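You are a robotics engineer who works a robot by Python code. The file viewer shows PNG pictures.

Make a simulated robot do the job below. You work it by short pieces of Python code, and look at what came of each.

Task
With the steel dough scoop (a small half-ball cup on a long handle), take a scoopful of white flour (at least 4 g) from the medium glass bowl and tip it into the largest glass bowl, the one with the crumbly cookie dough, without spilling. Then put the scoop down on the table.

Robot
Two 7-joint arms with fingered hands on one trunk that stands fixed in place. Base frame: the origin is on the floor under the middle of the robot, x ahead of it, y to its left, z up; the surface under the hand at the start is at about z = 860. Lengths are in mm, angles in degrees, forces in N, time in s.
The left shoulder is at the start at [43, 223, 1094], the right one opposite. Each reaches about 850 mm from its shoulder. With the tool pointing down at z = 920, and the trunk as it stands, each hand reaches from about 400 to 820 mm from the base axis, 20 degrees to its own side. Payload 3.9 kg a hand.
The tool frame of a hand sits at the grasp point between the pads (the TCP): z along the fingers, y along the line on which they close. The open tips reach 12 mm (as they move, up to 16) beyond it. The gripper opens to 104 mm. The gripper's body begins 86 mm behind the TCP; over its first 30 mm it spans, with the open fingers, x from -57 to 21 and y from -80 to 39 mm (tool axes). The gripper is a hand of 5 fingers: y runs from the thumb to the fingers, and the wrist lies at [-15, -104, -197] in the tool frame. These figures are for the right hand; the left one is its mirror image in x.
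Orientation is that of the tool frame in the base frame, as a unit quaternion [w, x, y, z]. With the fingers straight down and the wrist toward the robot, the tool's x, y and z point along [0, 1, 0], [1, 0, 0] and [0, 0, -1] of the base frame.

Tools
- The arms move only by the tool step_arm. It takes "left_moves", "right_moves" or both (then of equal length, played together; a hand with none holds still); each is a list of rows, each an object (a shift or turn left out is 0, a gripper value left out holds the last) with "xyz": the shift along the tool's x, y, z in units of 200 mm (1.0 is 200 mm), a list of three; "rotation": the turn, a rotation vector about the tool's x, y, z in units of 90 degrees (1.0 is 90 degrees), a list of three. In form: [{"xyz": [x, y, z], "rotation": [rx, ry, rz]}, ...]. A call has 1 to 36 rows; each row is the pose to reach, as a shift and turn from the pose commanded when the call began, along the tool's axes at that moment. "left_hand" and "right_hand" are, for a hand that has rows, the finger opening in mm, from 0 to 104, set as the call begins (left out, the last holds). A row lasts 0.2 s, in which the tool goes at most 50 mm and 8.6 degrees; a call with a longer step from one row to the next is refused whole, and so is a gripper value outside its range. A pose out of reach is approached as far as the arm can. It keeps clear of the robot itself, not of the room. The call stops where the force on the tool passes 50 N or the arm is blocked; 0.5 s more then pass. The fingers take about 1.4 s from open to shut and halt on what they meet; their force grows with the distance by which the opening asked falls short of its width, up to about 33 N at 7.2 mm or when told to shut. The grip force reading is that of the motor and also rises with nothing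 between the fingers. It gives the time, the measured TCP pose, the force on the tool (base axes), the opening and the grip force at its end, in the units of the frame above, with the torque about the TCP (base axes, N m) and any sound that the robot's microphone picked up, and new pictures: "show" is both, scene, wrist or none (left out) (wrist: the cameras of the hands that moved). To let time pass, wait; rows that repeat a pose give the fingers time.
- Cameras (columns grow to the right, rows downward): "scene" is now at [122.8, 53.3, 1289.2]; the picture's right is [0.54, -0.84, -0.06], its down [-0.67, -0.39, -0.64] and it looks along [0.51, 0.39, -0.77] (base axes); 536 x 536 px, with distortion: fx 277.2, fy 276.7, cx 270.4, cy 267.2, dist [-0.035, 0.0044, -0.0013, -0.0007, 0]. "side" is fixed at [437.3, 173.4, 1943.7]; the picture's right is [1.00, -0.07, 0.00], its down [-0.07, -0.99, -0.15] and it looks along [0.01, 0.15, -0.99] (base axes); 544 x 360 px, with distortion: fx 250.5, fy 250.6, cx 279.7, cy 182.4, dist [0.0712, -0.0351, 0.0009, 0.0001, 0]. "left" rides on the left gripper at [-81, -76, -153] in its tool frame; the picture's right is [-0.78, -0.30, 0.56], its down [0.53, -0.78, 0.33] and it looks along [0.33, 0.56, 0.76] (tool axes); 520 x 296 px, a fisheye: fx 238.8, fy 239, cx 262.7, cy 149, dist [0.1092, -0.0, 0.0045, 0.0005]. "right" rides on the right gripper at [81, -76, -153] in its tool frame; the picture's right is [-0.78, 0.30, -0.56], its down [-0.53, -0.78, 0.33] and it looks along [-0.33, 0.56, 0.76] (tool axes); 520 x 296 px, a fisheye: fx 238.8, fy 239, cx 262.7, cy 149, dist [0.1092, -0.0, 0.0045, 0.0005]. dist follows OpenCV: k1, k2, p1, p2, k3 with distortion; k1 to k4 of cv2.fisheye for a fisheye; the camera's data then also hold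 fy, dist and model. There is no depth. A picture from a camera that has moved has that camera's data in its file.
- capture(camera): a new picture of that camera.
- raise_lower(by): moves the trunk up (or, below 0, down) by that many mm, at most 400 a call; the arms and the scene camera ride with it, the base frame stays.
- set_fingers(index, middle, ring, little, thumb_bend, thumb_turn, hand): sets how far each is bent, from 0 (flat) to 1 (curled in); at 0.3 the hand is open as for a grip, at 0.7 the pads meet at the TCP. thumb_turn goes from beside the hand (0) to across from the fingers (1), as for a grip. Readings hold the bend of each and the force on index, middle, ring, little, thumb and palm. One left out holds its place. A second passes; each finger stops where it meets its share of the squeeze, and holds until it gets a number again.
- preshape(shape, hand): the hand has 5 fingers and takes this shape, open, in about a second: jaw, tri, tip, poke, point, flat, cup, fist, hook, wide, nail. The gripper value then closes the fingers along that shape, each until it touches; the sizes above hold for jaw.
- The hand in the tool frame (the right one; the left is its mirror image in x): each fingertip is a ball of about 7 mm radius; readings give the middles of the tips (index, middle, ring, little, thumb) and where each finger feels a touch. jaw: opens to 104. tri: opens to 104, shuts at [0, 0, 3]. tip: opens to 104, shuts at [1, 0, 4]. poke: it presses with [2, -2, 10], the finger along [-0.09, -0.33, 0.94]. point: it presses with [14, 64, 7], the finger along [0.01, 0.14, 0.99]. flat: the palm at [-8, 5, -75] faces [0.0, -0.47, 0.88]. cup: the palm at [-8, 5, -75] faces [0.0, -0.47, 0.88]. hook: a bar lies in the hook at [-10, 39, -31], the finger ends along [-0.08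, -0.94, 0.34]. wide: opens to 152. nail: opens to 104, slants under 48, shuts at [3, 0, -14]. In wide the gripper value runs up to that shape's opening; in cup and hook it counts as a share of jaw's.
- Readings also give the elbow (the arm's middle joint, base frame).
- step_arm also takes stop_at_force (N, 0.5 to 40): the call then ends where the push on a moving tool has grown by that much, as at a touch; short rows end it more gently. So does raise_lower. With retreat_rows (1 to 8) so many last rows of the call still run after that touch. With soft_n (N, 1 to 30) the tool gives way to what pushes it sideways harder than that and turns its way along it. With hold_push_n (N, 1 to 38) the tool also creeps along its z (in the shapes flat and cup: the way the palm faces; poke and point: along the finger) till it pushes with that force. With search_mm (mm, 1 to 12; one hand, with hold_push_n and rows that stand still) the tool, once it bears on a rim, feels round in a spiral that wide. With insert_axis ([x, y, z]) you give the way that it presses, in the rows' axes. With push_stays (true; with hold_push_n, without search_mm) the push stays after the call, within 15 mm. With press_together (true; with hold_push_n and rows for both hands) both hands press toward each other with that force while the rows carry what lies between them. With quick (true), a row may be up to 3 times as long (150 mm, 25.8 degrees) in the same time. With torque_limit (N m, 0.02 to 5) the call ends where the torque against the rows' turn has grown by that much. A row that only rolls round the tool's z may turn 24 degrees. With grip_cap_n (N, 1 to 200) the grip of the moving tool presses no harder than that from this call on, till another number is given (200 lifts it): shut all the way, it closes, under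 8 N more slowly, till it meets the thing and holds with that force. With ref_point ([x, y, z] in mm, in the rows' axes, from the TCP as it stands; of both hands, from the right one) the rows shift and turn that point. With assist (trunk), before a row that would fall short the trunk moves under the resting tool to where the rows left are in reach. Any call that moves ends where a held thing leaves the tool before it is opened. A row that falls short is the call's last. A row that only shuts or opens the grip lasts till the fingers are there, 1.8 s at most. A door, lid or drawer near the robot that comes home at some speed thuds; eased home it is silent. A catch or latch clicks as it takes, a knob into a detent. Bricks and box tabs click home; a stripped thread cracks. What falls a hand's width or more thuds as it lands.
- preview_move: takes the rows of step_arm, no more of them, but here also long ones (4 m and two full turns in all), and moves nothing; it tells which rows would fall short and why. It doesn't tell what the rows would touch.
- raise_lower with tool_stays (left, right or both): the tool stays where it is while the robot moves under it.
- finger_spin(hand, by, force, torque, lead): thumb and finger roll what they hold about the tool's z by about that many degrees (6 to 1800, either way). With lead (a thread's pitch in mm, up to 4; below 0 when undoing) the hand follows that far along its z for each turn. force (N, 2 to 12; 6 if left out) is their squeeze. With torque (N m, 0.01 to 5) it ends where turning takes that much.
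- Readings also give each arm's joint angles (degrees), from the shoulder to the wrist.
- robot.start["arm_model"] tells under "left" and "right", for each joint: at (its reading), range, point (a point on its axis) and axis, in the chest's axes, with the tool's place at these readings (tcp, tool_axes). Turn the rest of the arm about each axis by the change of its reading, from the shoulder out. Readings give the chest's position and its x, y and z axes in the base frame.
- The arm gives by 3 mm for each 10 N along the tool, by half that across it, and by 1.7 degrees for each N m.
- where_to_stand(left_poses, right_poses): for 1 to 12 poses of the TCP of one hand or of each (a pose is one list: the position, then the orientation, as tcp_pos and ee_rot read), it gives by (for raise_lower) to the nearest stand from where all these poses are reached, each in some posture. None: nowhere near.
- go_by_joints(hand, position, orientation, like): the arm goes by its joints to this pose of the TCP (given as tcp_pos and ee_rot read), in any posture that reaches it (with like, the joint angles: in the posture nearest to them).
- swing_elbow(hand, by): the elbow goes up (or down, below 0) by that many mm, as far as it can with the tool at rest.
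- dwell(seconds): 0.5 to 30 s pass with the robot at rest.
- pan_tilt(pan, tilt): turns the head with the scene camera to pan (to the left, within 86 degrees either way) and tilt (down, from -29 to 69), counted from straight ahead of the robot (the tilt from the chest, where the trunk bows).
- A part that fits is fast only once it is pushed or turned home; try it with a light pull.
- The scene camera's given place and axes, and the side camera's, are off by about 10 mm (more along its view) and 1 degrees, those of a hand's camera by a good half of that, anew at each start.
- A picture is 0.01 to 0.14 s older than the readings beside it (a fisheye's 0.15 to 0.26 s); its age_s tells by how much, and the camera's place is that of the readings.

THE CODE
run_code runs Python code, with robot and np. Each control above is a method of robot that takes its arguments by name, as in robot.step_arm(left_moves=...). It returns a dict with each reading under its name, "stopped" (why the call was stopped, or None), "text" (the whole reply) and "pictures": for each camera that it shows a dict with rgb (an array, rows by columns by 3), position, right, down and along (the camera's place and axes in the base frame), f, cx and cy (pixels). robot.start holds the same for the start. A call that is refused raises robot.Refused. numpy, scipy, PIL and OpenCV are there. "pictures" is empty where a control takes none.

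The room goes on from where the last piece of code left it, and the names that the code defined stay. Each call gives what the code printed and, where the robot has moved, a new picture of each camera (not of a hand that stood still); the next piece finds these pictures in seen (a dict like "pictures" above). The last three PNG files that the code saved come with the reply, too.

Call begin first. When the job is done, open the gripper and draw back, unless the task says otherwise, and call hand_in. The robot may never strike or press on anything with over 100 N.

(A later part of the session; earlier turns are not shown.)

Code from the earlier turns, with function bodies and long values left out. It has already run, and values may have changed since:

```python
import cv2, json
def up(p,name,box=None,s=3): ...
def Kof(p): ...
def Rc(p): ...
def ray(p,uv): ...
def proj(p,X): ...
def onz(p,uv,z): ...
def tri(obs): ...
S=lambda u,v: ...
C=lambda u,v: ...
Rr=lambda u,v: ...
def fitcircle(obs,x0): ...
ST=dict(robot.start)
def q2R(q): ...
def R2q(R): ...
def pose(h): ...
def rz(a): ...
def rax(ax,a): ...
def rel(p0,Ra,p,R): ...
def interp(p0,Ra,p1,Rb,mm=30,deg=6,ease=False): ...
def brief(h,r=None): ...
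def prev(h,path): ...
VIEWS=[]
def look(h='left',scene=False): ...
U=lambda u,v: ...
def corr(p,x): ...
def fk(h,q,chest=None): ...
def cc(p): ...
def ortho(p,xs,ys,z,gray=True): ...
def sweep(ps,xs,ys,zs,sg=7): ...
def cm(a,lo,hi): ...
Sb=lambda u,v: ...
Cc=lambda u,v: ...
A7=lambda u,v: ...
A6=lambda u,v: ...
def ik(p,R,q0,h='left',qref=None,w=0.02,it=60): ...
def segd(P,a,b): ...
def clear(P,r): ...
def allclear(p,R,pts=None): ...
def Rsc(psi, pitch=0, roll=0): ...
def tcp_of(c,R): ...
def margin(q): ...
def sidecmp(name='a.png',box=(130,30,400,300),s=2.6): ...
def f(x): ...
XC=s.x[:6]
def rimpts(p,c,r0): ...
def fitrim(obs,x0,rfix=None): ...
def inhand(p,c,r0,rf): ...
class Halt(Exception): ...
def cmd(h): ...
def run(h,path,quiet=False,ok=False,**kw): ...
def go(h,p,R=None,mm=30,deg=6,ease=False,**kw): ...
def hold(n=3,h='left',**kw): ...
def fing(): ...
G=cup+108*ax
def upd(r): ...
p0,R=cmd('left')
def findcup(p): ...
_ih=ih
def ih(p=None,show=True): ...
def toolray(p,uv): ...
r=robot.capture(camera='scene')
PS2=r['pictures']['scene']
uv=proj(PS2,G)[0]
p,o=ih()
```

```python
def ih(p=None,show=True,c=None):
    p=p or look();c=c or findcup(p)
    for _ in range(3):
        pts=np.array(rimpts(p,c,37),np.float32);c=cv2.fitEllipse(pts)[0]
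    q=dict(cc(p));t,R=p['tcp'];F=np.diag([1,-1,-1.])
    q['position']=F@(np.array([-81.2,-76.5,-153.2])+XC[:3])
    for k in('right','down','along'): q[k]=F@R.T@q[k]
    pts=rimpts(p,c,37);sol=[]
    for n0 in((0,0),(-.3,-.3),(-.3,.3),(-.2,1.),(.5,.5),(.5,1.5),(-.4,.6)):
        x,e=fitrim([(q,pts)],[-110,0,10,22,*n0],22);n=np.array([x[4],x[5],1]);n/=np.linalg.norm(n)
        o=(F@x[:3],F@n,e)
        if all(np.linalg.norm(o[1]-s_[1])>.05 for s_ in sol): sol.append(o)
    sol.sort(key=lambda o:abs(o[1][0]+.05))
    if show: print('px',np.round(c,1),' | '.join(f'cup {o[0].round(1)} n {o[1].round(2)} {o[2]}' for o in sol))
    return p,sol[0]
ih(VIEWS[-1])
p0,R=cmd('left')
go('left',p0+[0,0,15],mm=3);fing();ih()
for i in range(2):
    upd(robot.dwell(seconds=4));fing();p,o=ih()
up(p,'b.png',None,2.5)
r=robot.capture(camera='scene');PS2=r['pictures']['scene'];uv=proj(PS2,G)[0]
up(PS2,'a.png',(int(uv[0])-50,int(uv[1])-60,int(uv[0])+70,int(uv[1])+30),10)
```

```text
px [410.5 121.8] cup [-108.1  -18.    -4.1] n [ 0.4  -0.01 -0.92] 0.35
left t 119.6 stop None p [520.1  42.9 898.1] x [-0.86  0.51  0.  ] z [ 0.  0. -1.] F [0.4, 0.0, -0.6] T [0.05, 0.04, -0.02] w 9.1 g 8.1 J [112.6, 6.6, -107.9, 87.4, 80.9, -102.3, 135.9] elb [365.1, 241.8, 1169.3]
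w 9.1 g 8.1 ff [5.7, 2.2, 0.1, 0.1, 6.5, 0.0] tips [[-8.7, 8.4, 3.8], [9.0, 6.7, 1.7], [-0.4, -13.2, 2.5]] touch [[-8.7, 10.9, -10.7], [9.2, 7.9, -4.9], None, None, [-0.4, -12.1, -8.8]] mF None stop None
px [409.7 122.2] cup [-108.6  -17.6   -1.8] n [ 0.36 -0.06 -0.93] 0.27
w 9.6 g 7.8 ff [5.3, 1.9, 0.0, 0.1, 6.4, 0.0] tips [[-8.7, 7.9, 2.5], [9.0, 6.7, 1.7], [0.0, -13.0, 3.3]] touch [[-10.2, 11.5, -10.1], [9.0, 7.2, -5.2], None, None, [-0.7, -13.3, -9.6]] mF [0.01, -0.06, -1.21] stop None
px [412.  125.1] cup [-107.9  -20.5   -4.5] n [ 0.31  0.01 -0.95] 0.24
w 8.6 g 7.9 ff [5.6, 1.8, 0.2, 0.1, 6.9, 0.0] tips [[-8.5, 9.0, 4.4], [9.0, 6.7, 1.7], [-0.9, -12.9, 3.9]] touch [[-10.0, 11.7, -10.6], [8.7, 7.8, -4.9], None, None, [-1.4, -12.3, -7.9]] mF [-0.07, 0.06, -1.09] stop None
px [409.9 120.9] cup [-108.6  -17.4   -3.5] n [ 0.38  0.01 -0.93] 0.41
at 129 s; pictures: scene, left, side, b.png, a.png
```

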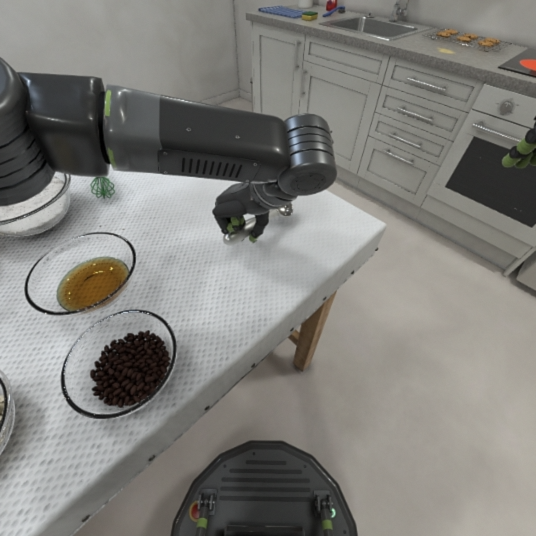

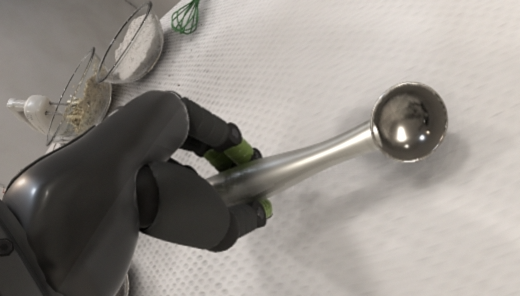

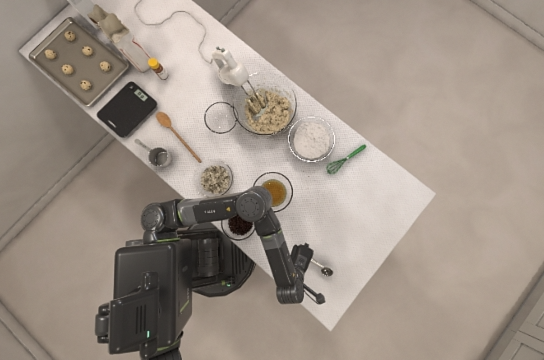

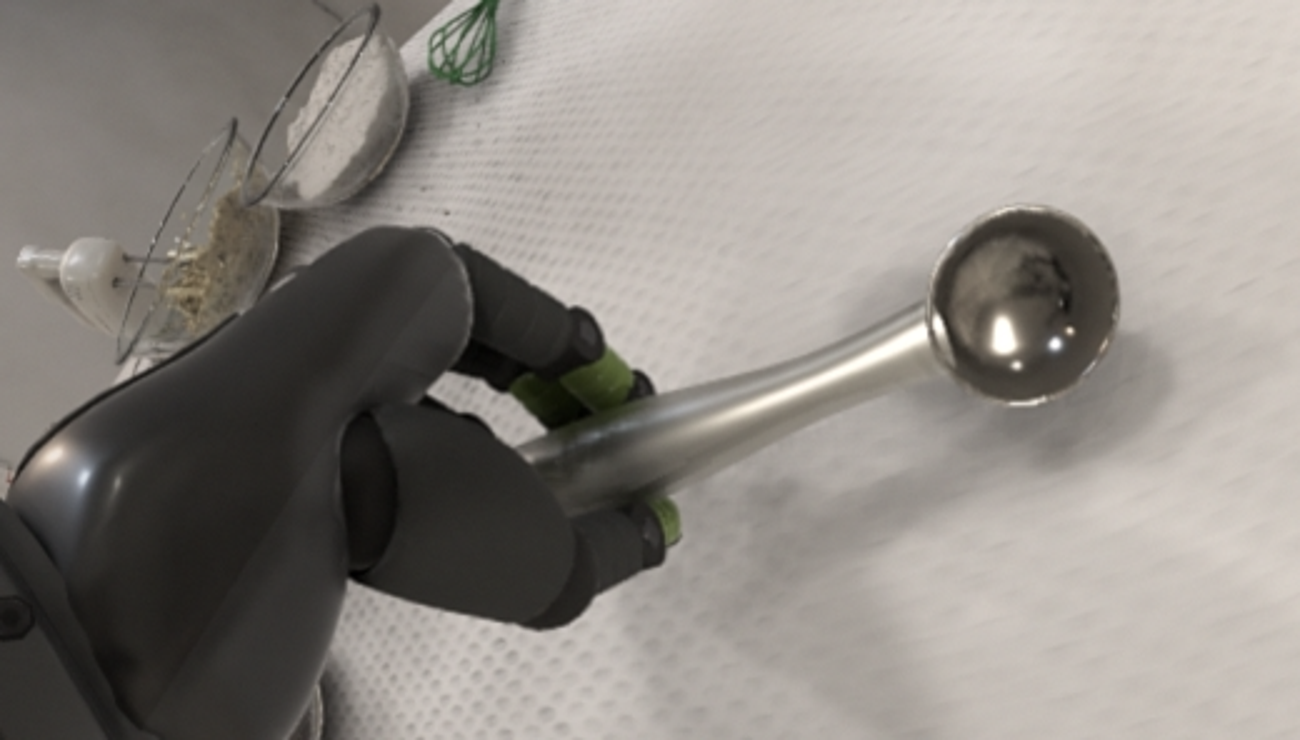

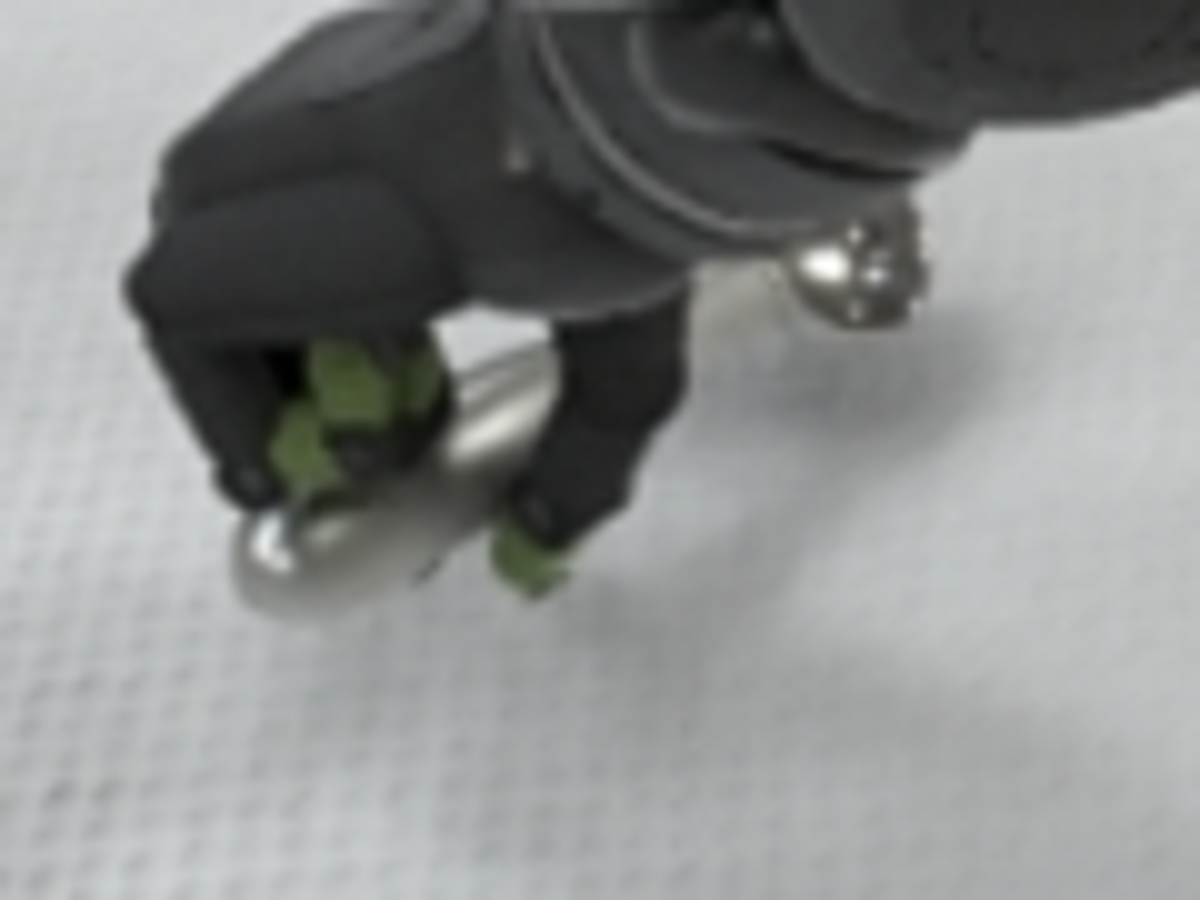

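```python
hold(8,left_hand=0,grip_cap_n=16);fing();ih()
upd(robot.dwell(seconds=5));fing();p,o=ih();up(p,'a.png',None,2.5)
p0,R=cmd('left');print(p0)
for dz in(-16,-20,-24):
    go('left',p0+[0,0,dz],mm=3,quiet=True);upd(robot.dwell(seconds=2));print(dz,pose('left')[0]);fing();p,o=ih()
up(p,'b.png',None,2.5)
go('left',p0+[0,0,-8],mm=3,quiet=True);upd(robot.dwell(seconds=2));fing();p,o=ih();up(p,'c.png',None,2.5)
```

```text
w 8.0 g 15.8 ff [9.8, 4.0, 4.5, 0.0, 14.2, 0.1] tips [[-9.0, 6.3, 3.3], [9.9, 5.2, 1.1], [-0.4, -12.4, 1.6]] touch [[-10.9, 11.6, -12.3], [10.2, 7.1, -6.2], [30.2, 7.4, -37.9], None, [-0.5, -12.2, -9.3]] mF [0.16, -0.14, -1.19] stop None
px [410.1 118.5] cup [-109.   -17.5   -6. ] n [ 0.34 -0.05 -0.94] 0.27
w 7.4 g 15.7 ff [10.1, 4.0, 4.6, 0.0, 15.0, 0.1] tips [[-8.8, 8.1, 3.6], [9.9, 5.2, 1.1], [-0.4, -12.4, 1.6]] touch [[-10.3, 12.7, -12.3], [9.3, 6.9, -6.4], [30.0, 6.7, -37.3], None, [-1.4, -11.6, -8.1]] mF [0.0, -0.03, -0.99] stop None
px [409.8 118.2] cup [-109.1  -17.1   -5.4] n [ 0.36 -0.07 -0.93] 0.26
[520.15  43.44 897.62]
-16 [519.2  42.8 881.2]
w 8.1 g 15.8 ff [10.4, 4.3, 4.8, 0.0, 14.5, 0.0] tips [[-7.4, 6.5, 2.7], [9.9, 5.2, 1.1], [-0.4, -12.4, 1.6]] touch [[-9.4, 11.5, -13.4], [9.8, 6.5, -4.1], [29.8, 6.9, -37.2], None, [-1.0, -11.5, -9.1]] mF [0.09, 0.06, -1.09] stop None
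px [410.1 117.9] cup [-108.3  -17.8   -8. ] n [ 0.36 -0.01 -0.93] 0.31
-20 [519.2  42.6 879.9]
w 8.2 g 16.6 ff [10.2, 4.9, 4.8, 0.0, 14.4, 0.0] tips [[-7.4, 6.5, 2.7], [10.2, 3.8, 1.4], [-0.4, -12.4, 1.6]] touch [[-9.3, 12.7, -13.2], [10.0, 5.7, -4.6], [29.2, 6.8, -37.1], None, [-1.1, -12.9, -10.8]] mF [0.18, 0.05, -1.26] stop None
px [409.9 117.6] cup [-108.4  -17.7   -8.4] n [ 0.37 -0.02 -0.93] 0.32
-24 [519.3  42.6 874.3]
w 8.7 g 15.9 ff [9.3, 3.6, 4.7, 0.0, 14.0, 0.0] tips [[-7.4, 6.9, 2.6], [9.7, 3.9, 0.8], [1.4, -10.1, 1.3]] touch [[-8.3, 13.8, -14.7], [10.0, 5.0, -5.4], [29.9, 7.3, -37.5], None, [-0.5, -10.8, -10.9]] mF [-0.2, -0.14, -1.07] stop None
px [409.6 111.8] cup [-108.6  -17.2  -14.3] n [ 0.3  -0.11 -0.95] 0.28
w 8.9 g 15.6 ff [9.1, 3.0, 4.1, 0.0, 13.5, 0.0] tips [[-7.9, 6.5, 2.3], [10.0, 3.1, -0.4], [0.8, -9.8, 1.3]] touch [[-9.6, 12.9, -16.7], [10.2, 3.0, -5.5], [29.4, 6.3, -39.3], None, [-0.4, -11.5, -12.0]] mF [0.0, -0.1, -1.0] stop None
px [407.7 108.4] cup [-108.8  -18.5  -16. ] n [ 0.14 -0.7  -0.7 ] 0.25
at 152 s; pictures: scene, left, side, a.png, b.png, c.png
```

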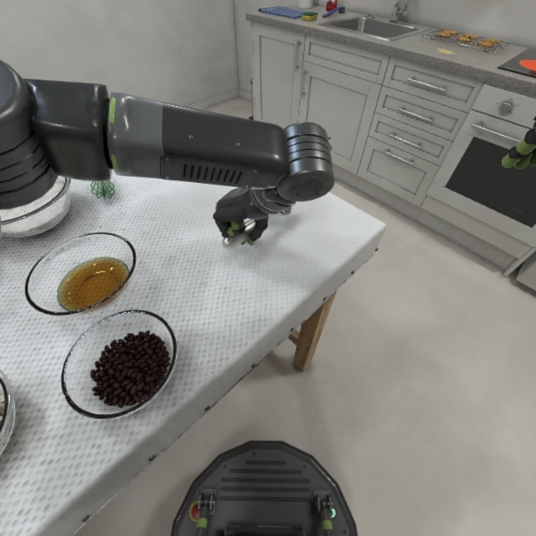

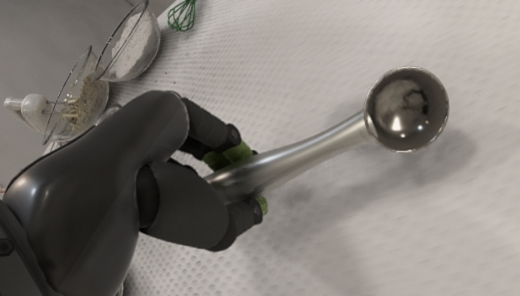

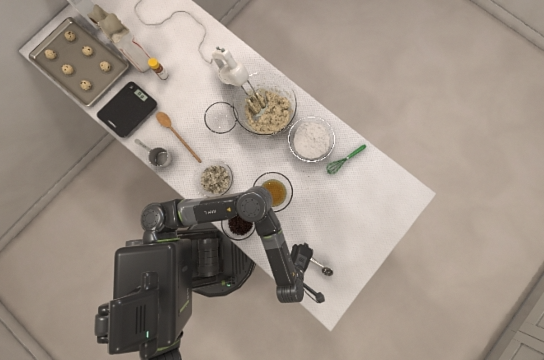

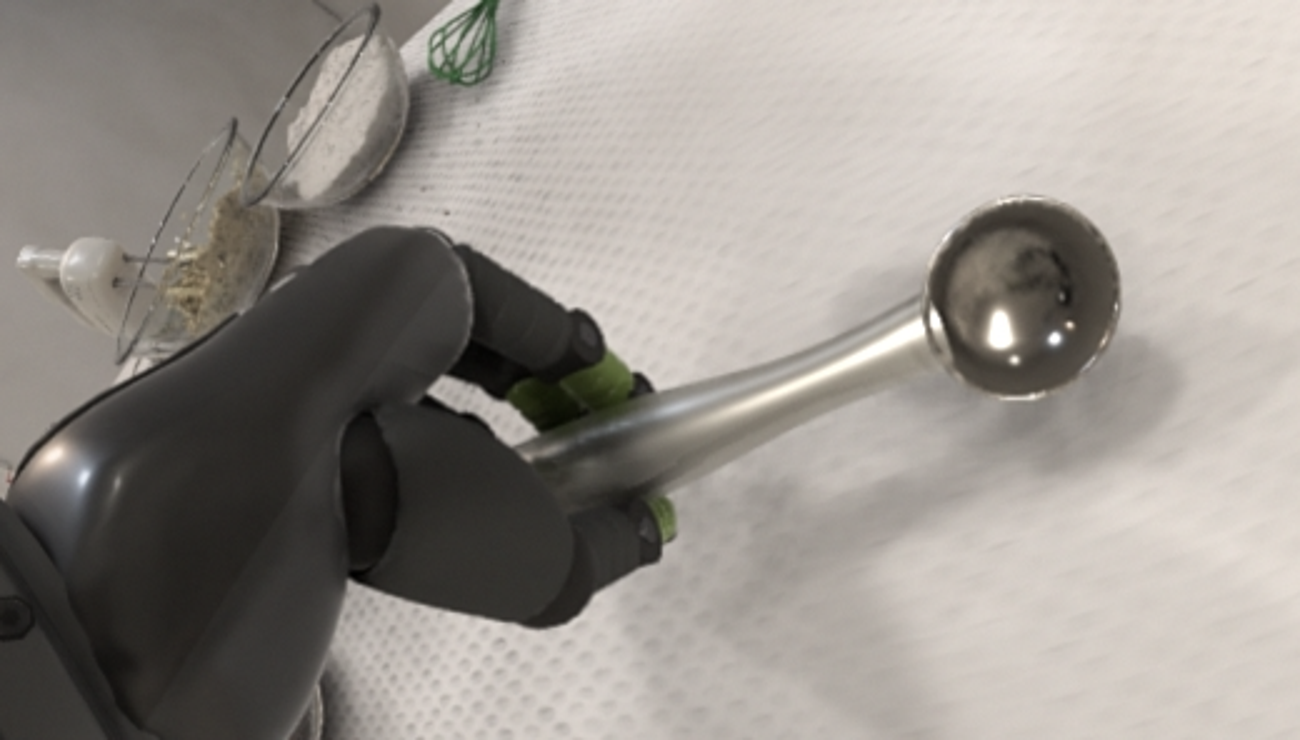

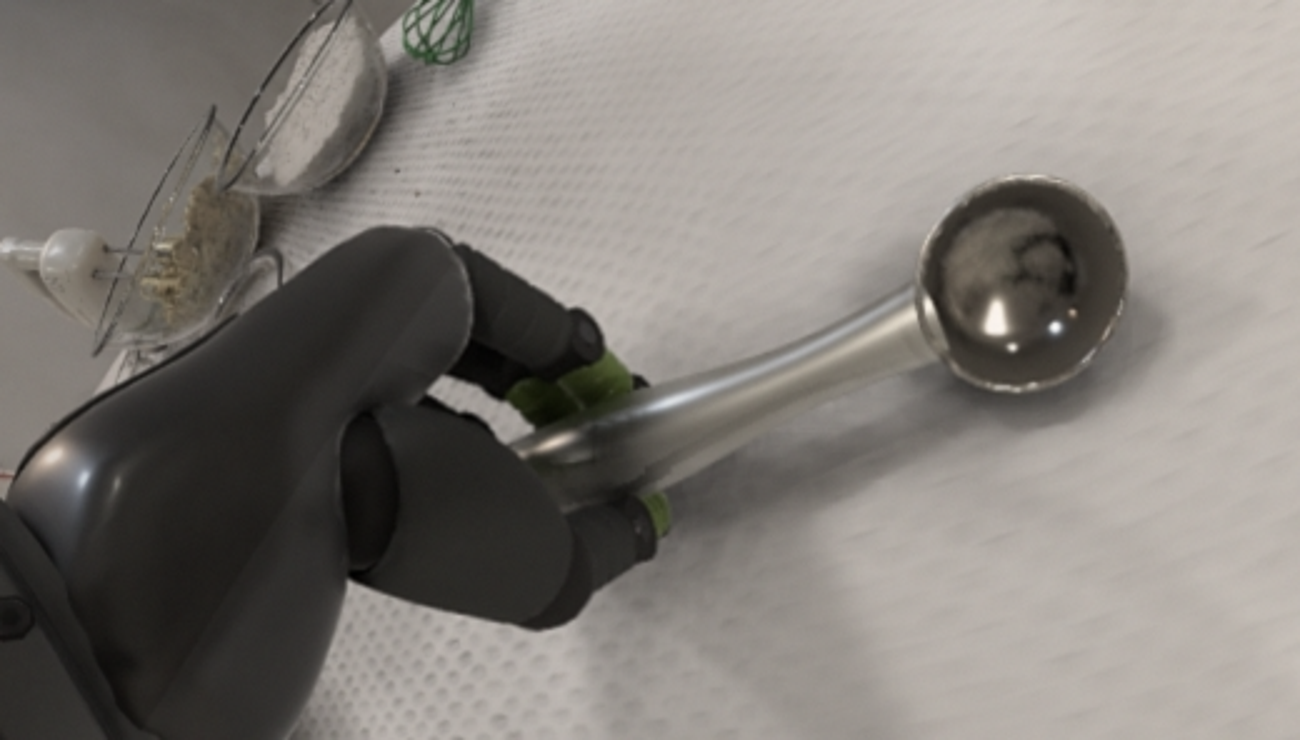

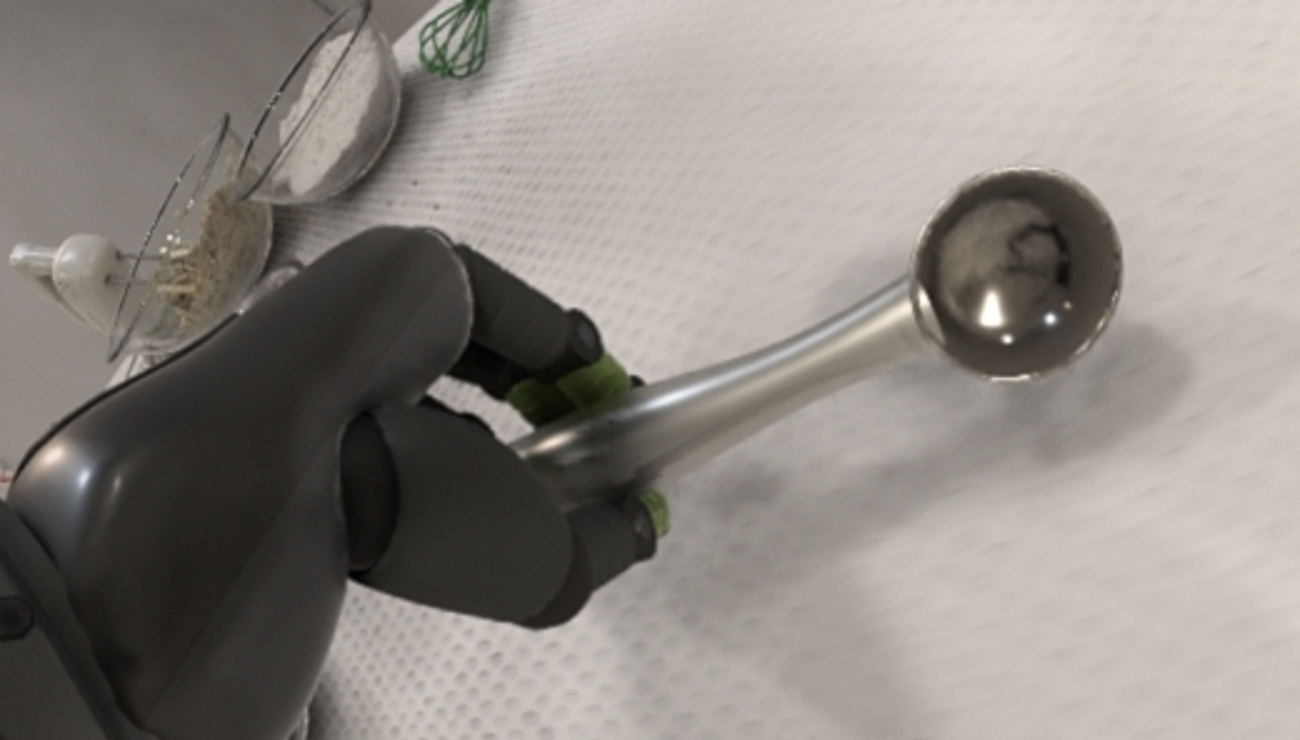

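```python
hold(4,left_hand=0,grip_cap_n=10);fing();p,o=ih()
p0,R=cmd('left')
Rp=Rsc(8)
go('left',[555,68,892],Rp,mm=10,deg=5);fing();p,o=ih()
print('cup base',pose('left')[0]+pose('left')[1]@o[0])
go('left',[555,68,868],Rp,mm=2.5,stop_at_force=2,ok=True);fing();p,o=ih();up(p,'a.png',None,2.5)
```

```text
w 7.6 g 10.3 ff [6.0, 0.9, 0.0, 0.0, 7.9, 0.1] tips [[-8.2, 5.3, 2.6], [8.5, 5.0, 0.6], [1.3, -9.7, 2.3]] touch [[-8.8, 13.3, -17.3], [8.8, 3.9, -6.0], None, None, [0.0, -10.4, -11.2]] mF [0.1, 0.05, -1.23] stop None
px [410.2 109.5] cup [-109.2  -17.6  -16.6] n [ 0.28 -0.08 -0.96] 0.29
left t 156.0 stop None p [556.6  67.6 891.1] x [-0.13  0.99  0.  ] z [-0.  0. -1.] F [-0.4, -0.2, -0.7] T [0.05, 0.01, -0.05] w 6.7 g 9.9 J [113.6, 24.3, -110.7, 100.8, 64.1, -71.2, 91.6] elb [339.1, 340.6, 1167.3]
w 6.7 g 9.9 ff [4.8, 1.1, 0.0, 0.0, 6.4, 0.0] tips [[-8.5, 5.0, 3.4], [9.3, 3.7, 1.2], [-0.3, -8.8, 1.6]] touch [[-8.1, 10.9, -16.5], [10.4, 6.0, -6.7], None, None, [-0.8, -10.4, -11.3]] mF None stop None
px [411.3  96.9] cup [-112.8  -13.3  -20.8] n [ 0.19 -0.04 -0.98] 0.4
cup base [558.54 -45.96 911.74]
left t 159.1 stop stopped in row 10 (left hand): the force on the tool changed by as much as was asked; the commanded pose now lies on the row's line, as far along as the tool got p [556.3  67.4 871.2] x [-0.14  0.99  0.  ] z [ 0.  0. -1.] F [-0.7, -0.1, 1.4] T [0.04, 0.05, 0.01] w 6.8 g 9.3 J [111.4, 24.1, -111.6, 101.0, 61.4, -70.4, 93.5] elb [341.1, 340.2, 1157.4]
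w 6.8 g 9.3 ff [4.6, 1.2, 0.1, 0.0, 9.2, 0.0] tips [[-8.5, 5.0, 3.4], [9.3, 3.7, 1.2], [-0.3, -8.8, 1.6]] touch [[-7.8, 11.4, -17.4], [10.3, 5.7, -6.5], None, None, [-0.7, -9.7, -7.0]] mF None stop stopped in row 10 (left hand): the force on the tool changed by as much as was asked; the commanded pose now lies on the row's line, as far along as the tool got
px [409.9  96.8] cup [-112.1  -14.   -22.4] n [ 0.2   0.   -0.98] 0.42
at 160 s; pictures: scene, left, side, a.png
```

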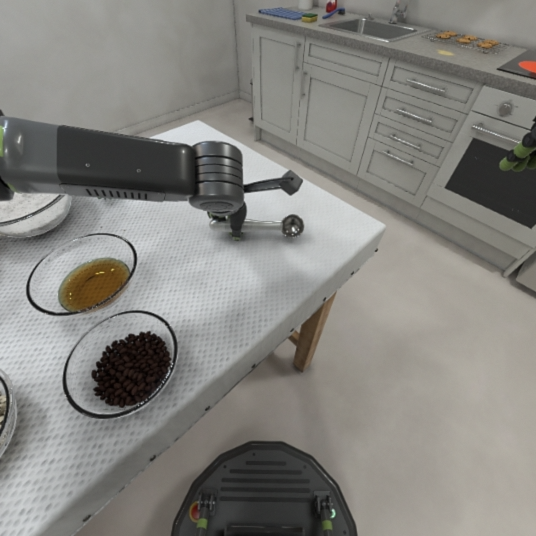

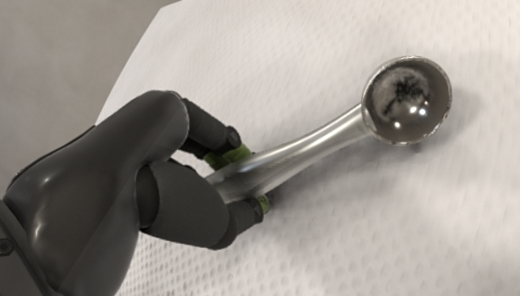

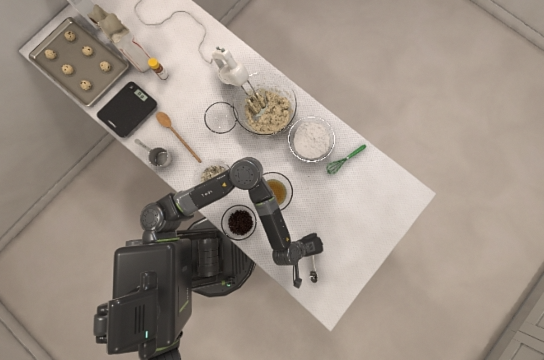

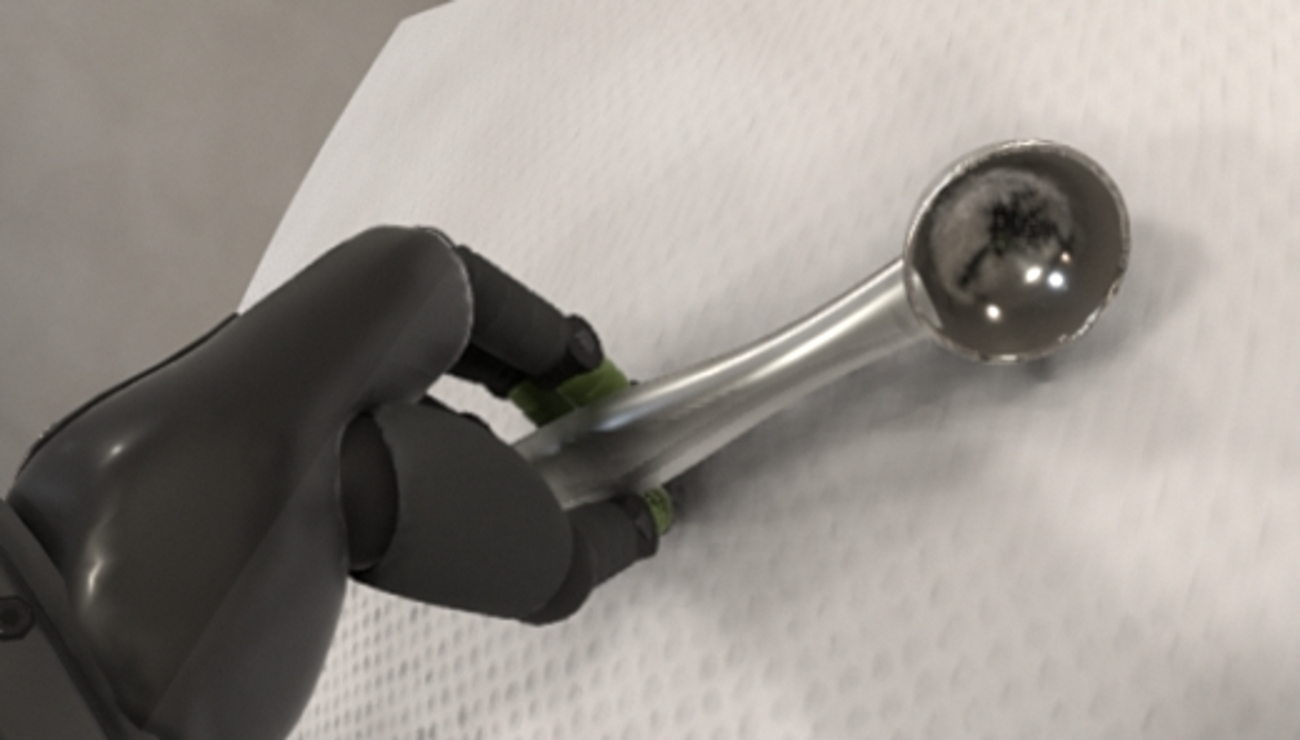

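```python
p0,R=cmd('left');go('left',p0+[0,0,1.5],quiet=True)
for w in(12,16,20,24,29,36):
    hold(3,left_hand=w);fing();p,o=ih()
up(p,'a.png',None,2.5)
```

```text
w 12.6 g 0.1 ff [0.4, 0.0, 0.0, 0.1, 1.0, 0.0] tips [[-7.0, 8.0, 3.6], [9.1, 5.5, 1.3], [-0.1, -11.9, 1.8]] touch [[-8.9, 13.3, -16.7], None, None, None, [-0.7, -11.0, -11.7]] mF [0.05, -0.11, -0.99] stop None
px [400.3  99.3] cup [-110.4  -11.3  -15.2] n [ 0.05 -0.78 -0.62] 0.27 | cup [-109.4   -8.9  -16. ] n [ 0.36 -0.03 -0.93] 0.23
w 14.0 g 0.0 ff [0.5, 0.1, 0.0, 0.0, 0.4, 0.0] tips [[-7.8, 9.3, 2.7], [8.7, 7.6, 1.3], [0.3, -14.2, 2.3]] touch [[-9.2, 12.3, -11.8], None, None, None, [0.0, -12.1, -11.1]] mF [-0.05, 0.0, -0.87] stop None
px [395.   95.9] cup [-109.8   -6.6  -14.7] n [-0.02 -0.63 -0.77] 0.18
w 19.3 g 0.1 ff [0.4, 0.1, 0.0, 0.1, 2.7, 0.0] tips [[-9.4, 17.4, 4.6], [7.6, 17.7, 3.5], [-0.4, -19.6, 2.8]] touch [[-7.8, 11.7, 2.0], None, None, None, [-1.4, -20.9, 10.6]] mF [-0.2, -0.02, -0.07] stop None
px [387.   94.1] cup [-107.9   -0.   -10.7] n [-0.04 -0.4  -0.92] 0.27 | cup [-106.4   -0.4  -10. ] n [ 0.42 -0.55 -0.72] 0.23
w 26.6 g 0.1 ff [0.0, 0.1, 0.1, 0.0, 0.3, 0.1] tips [[-8.8, 19.5, 3.7], [7.7, 19.1, 4.2], [0.0, -21.4, 3.6]] touch None mF [0.16, 0.35, 0.35] stop None
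px [385.7  93.6] cup [-107.6    1.3  -10.8] n [ 0.03 -0.38 -0.93] 0.2 | cup [-106.6    0.7   -9.9] n [ 0.35 -0.59 -0.73] 0.16
w 30.1 g 0.1 ff [0.0, 0.0, 0.0, 0.0, 0.4, 0.0] tips [[-9.3, 21.7, 3.4], [8.0, 21.8, 4.1], [-0.3, -23.2, 3.3]] touch None mF [0.05, -0.22, 0.12] stop None
px [385.   92.5] cup [-107.6    2.3  -10.5] n [ 0.05 -0.34 -0.94] 0.2
w 36.3 g 0.1 ff [0.0, 0.1, 0.0, 0.0, 0.3, 0.0] tips [[-9.6, 25.4, 3.8], [7.7, 25.3, 4.0], [0.6, -26.0, 2.9]] touch None mF [0.37, 0.17, 0.13] stop None
px [385.   92.6] cup [-107.7    2.2  -10.6] n [ 0.02 -0.35 -0.94] 0.32 | cup [-106.7    1.4   -9.8] n [ 0.35 -0.63 -0.69] 0.27
at 169 s; pictures: scene, left, side, a.png
```

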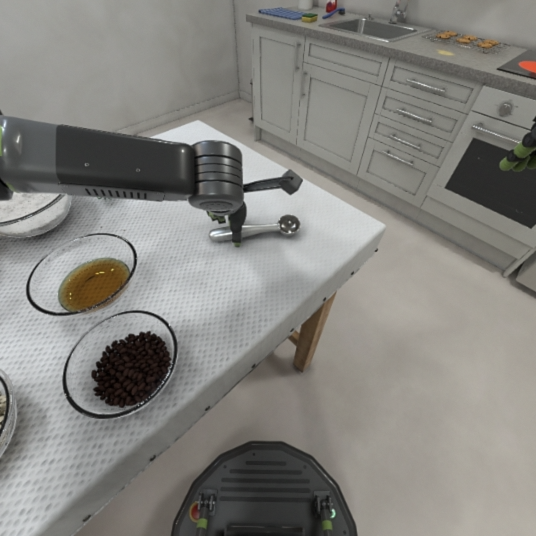

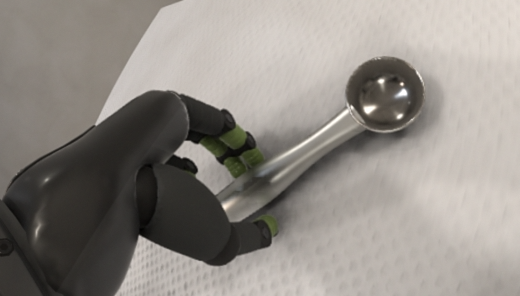

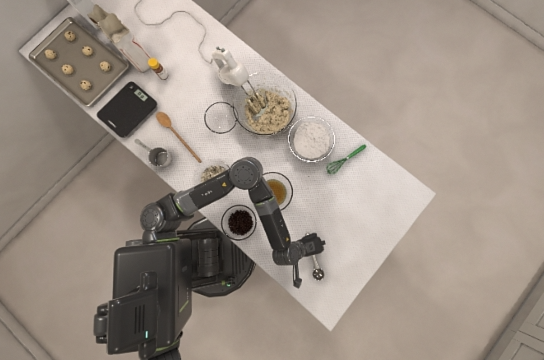

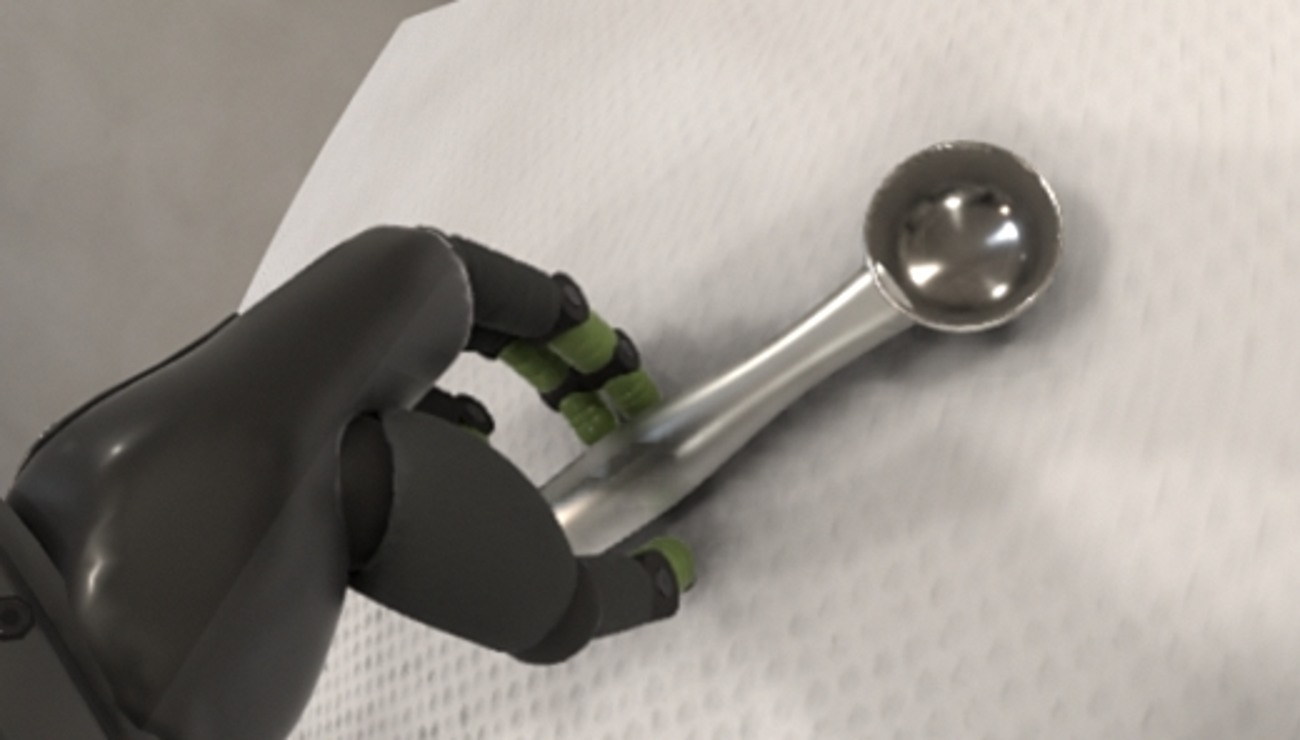

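```python
t,R=VIEWS[-1]['tcp'];print('cup',t+R@o[0],R@o[1])
p0,R=cmd('left')
hold(3,left_hand=50)
go('left',p0+[0,0,60],mm=15);PLa=look()
cupP=onz(cc(PLa),findcup(PLa),882);up(PLa,'a.png',None,2.5)
go('left',[500,150,1060],Rsc(0))
r=upd(robot.preshape(shape='jaw',hand='left'))
for b in(.3,.45,.6,.7,.75,.8,.85,.9,.95,1.):
    r=upd(robot.set_fingers(index=b,middle=b,ring=b,little=b,thumb_bend=.2,thumb_turn=1,hand='left'));print(b,ST['left_bend'],ST['left_fingertips'])
    if b==.85: PLb=look();up(PLb,'b.png',None,2.5)
r=upd(robot.preshape(shape='hook',hand='left'));print('hook',ST['left_bend'],ST['left_fingertips'])
PLb=look();up(PLb,'c.png',None,2.5)
for w in(80,60,40,20,0):
    hold(3,left_hand=w);print(w,ST['left_gripper_width'],ST['left_bend'],ST['left_fingertips'])
```

```text
cup [572.28 -37.82 882.53] [-0.35 -0.03  0.94]
left t 171.8 stop None p [554.3  66.2 931.3] x [-0.14  0.99  0.  ] z [-0.  0. -1.] F [0.2, 0.8, -0.6] T [-0.03, -0.01, -0.03] w 48.5 g 0.1 J [116.2, 24.8, -107.8, 100.2, 68.1, -73.7, 88.4] elb [331.0, 344.4, 1187.3]
left t 174.1 stop None p [ 496.8  150.  1058.2] x [-0.  1. -0.] z [-0. -0. -1.] F [0.4, -0.3, 0.5] T [-0.01, -0.01, 0.0] w 48.5 g 0.0 J [131.0, 43.6, -100.0, 111.0, 83.6, -79.7, 68.5] elb [255.3, 435.7, 1222.5]
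0.3 [0.3, 0.3, 0.3, 0.33, 0.09, 0.97] [[-5.5, 58.0, 3.5], [10.5, 59.1, 3.8], [26.8, 59.1, 0.1], [43.1, 53.9, -17.5], [-1.9, -67.4, -1.2]]
0.45 [0.33, 0.45, 0.39, 0.44, 0.16, 0.98] [[-7.2, 52.1, 4.4], [10.8, 40.3, 3.7], [27.6, 47.2, 1.5], [43.0, 44.1, -12.9], [-0.8, -66.9, -1.9]]
0.6 [0.43, 0.57, 0.59, 0.49, 0.24, 0.97] [[-7.4, 37.5, 9.0], [11.1, 23.9, 5.8], [27.9, 23.2, 0.1], [46.6, 35.4, -9.8], [-1.3, -67.1, -1.1]]
0.7 [0.64, 0.69, 0.69, 0.62, 0.22, 0.97] [[-6.7, 11.6, 5.1], [11.6, 8.9, 4.4], [28.1, 8.2, -0.2], [45.2, 15.7, -9.0], [-1.2, -68.4, -0.6]]
0.75 [0.73, 0.74, 0.74, 0.71, 0.22, 0.98] [[-6.2, 0.5, 0.6], [11.0, -2.3, -4.3], [25.2, -2.1, -8.2], [41.6, 6.9, -13.1], [-0.6, -66.9, -0.8]]
0.8 [0.76, 0.79, 0.79, 0.75, 0.29, 0.99] [[-5.4, -7.3, -6.3], [9.9, -8.5, -13.5], [25.1, -11.6, -17.9], [37.8, -2.2, -17.4], [-1.3, -68.2, -0.1]]
0.85 [0.79, 0.83, 0.84, 0.79, 0.28, 0.99] [[-5.5, -11.0, -12.4], [9.2, -12.1, -24.0], [24.0, -16.3, -28.9], [35.5, -9.1, -25.0], [-0.7, -68.0, -1.4]]
0.9 [0.84, 0.89, 0.9, 0.84, 0.27, 0.98] [[-3.9, -16.0, -23.2], [8.7, -15.2, -36.4], [23.6, -17.1, -43.2], [32.5, -15.1, -35.4], [-1.1, -68.0, -2.9]]
0.95 [0.87, 0.94, 0.94, 0.88, 0.27, 0.98] [[-3.0, -17.4, -31.3], [8.4, -13.5, -46.6], [23.8, -15.8, -53.2], [32.8, -18.5, -44.8], [-1.1, -68.0, -2.9]]
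1.0 [0.9, 0.99, 0.98, 0.93, 0.28, 0.98] [[-4.2, -17.6, -39.4], [8.7, -9.9, -54.8], [24.6, -13.1, -59.6], [33.4, -17.9, -53.6], [0.1, -67.7, -1.8]]
hook [0.56, 0.51, 0.54, 0.62, 0.75, 0.16] [[-7.6, 36.3, -15.7], [10.9, 38.0, -10.2], [28.4, 34.6, -12.8], [47.5, 24.7, -27.6], [-48.1, 48.7, -42.2]]
80 30.7 [0.73, 0.7, 0.72, 0.75, 0.75, 0.14] [[-8.2, 20.8, -22.9], [9.7, 23.0, -17.5], [28.1, 18.6, -23.1], [45.9, 11.7, -37.0], [-49.0, 49.0, -41.7]]
60 23.4 [0.78, 0.76, 0.77, 0.8, 0.77, 0.13] [[-7.3, 14.2, -30.2], [9.4, 14.9, -25.0], [26.5, 11.0, -29.8], [43.8, 6.2, -42.1], [-48.1, 50.0, -41.4]]
40 16.0 [0.84, 0.82, 0.82, 0.85, 0.77, 0.13] [[-6.7, 9.4, -37.2], [10.1, 8.3, -34.1], [27.3, 5.6, -37.4], [44.2, 2.2, -49.3], [-46.7, 48.7, -41.4]]
20 10.1 [0.89, 0.88, 0.87, 0.86, 0.82, 0.13] [[-7.1, 6.0, -45.4], [9.8, 4.6, -41.1], [27.0, 4.9, -44.6], [44.3, 1.9, -52.2], [-38.9, 52.6, -43.8]]
0 3.8 [0.97, 0.98, 0.93, 0.86, 0.8, 0.13] [[-6.8, 6.0, -55.3], [10.0, 4.4, -55.0], [26.5, 4.8, -55.0], [44.3, 1.9, -52.2], [-39.4, 53.2, -43.7]]
at 203 s; pictures: scene, left, side, a.png, b.png, c.png
```

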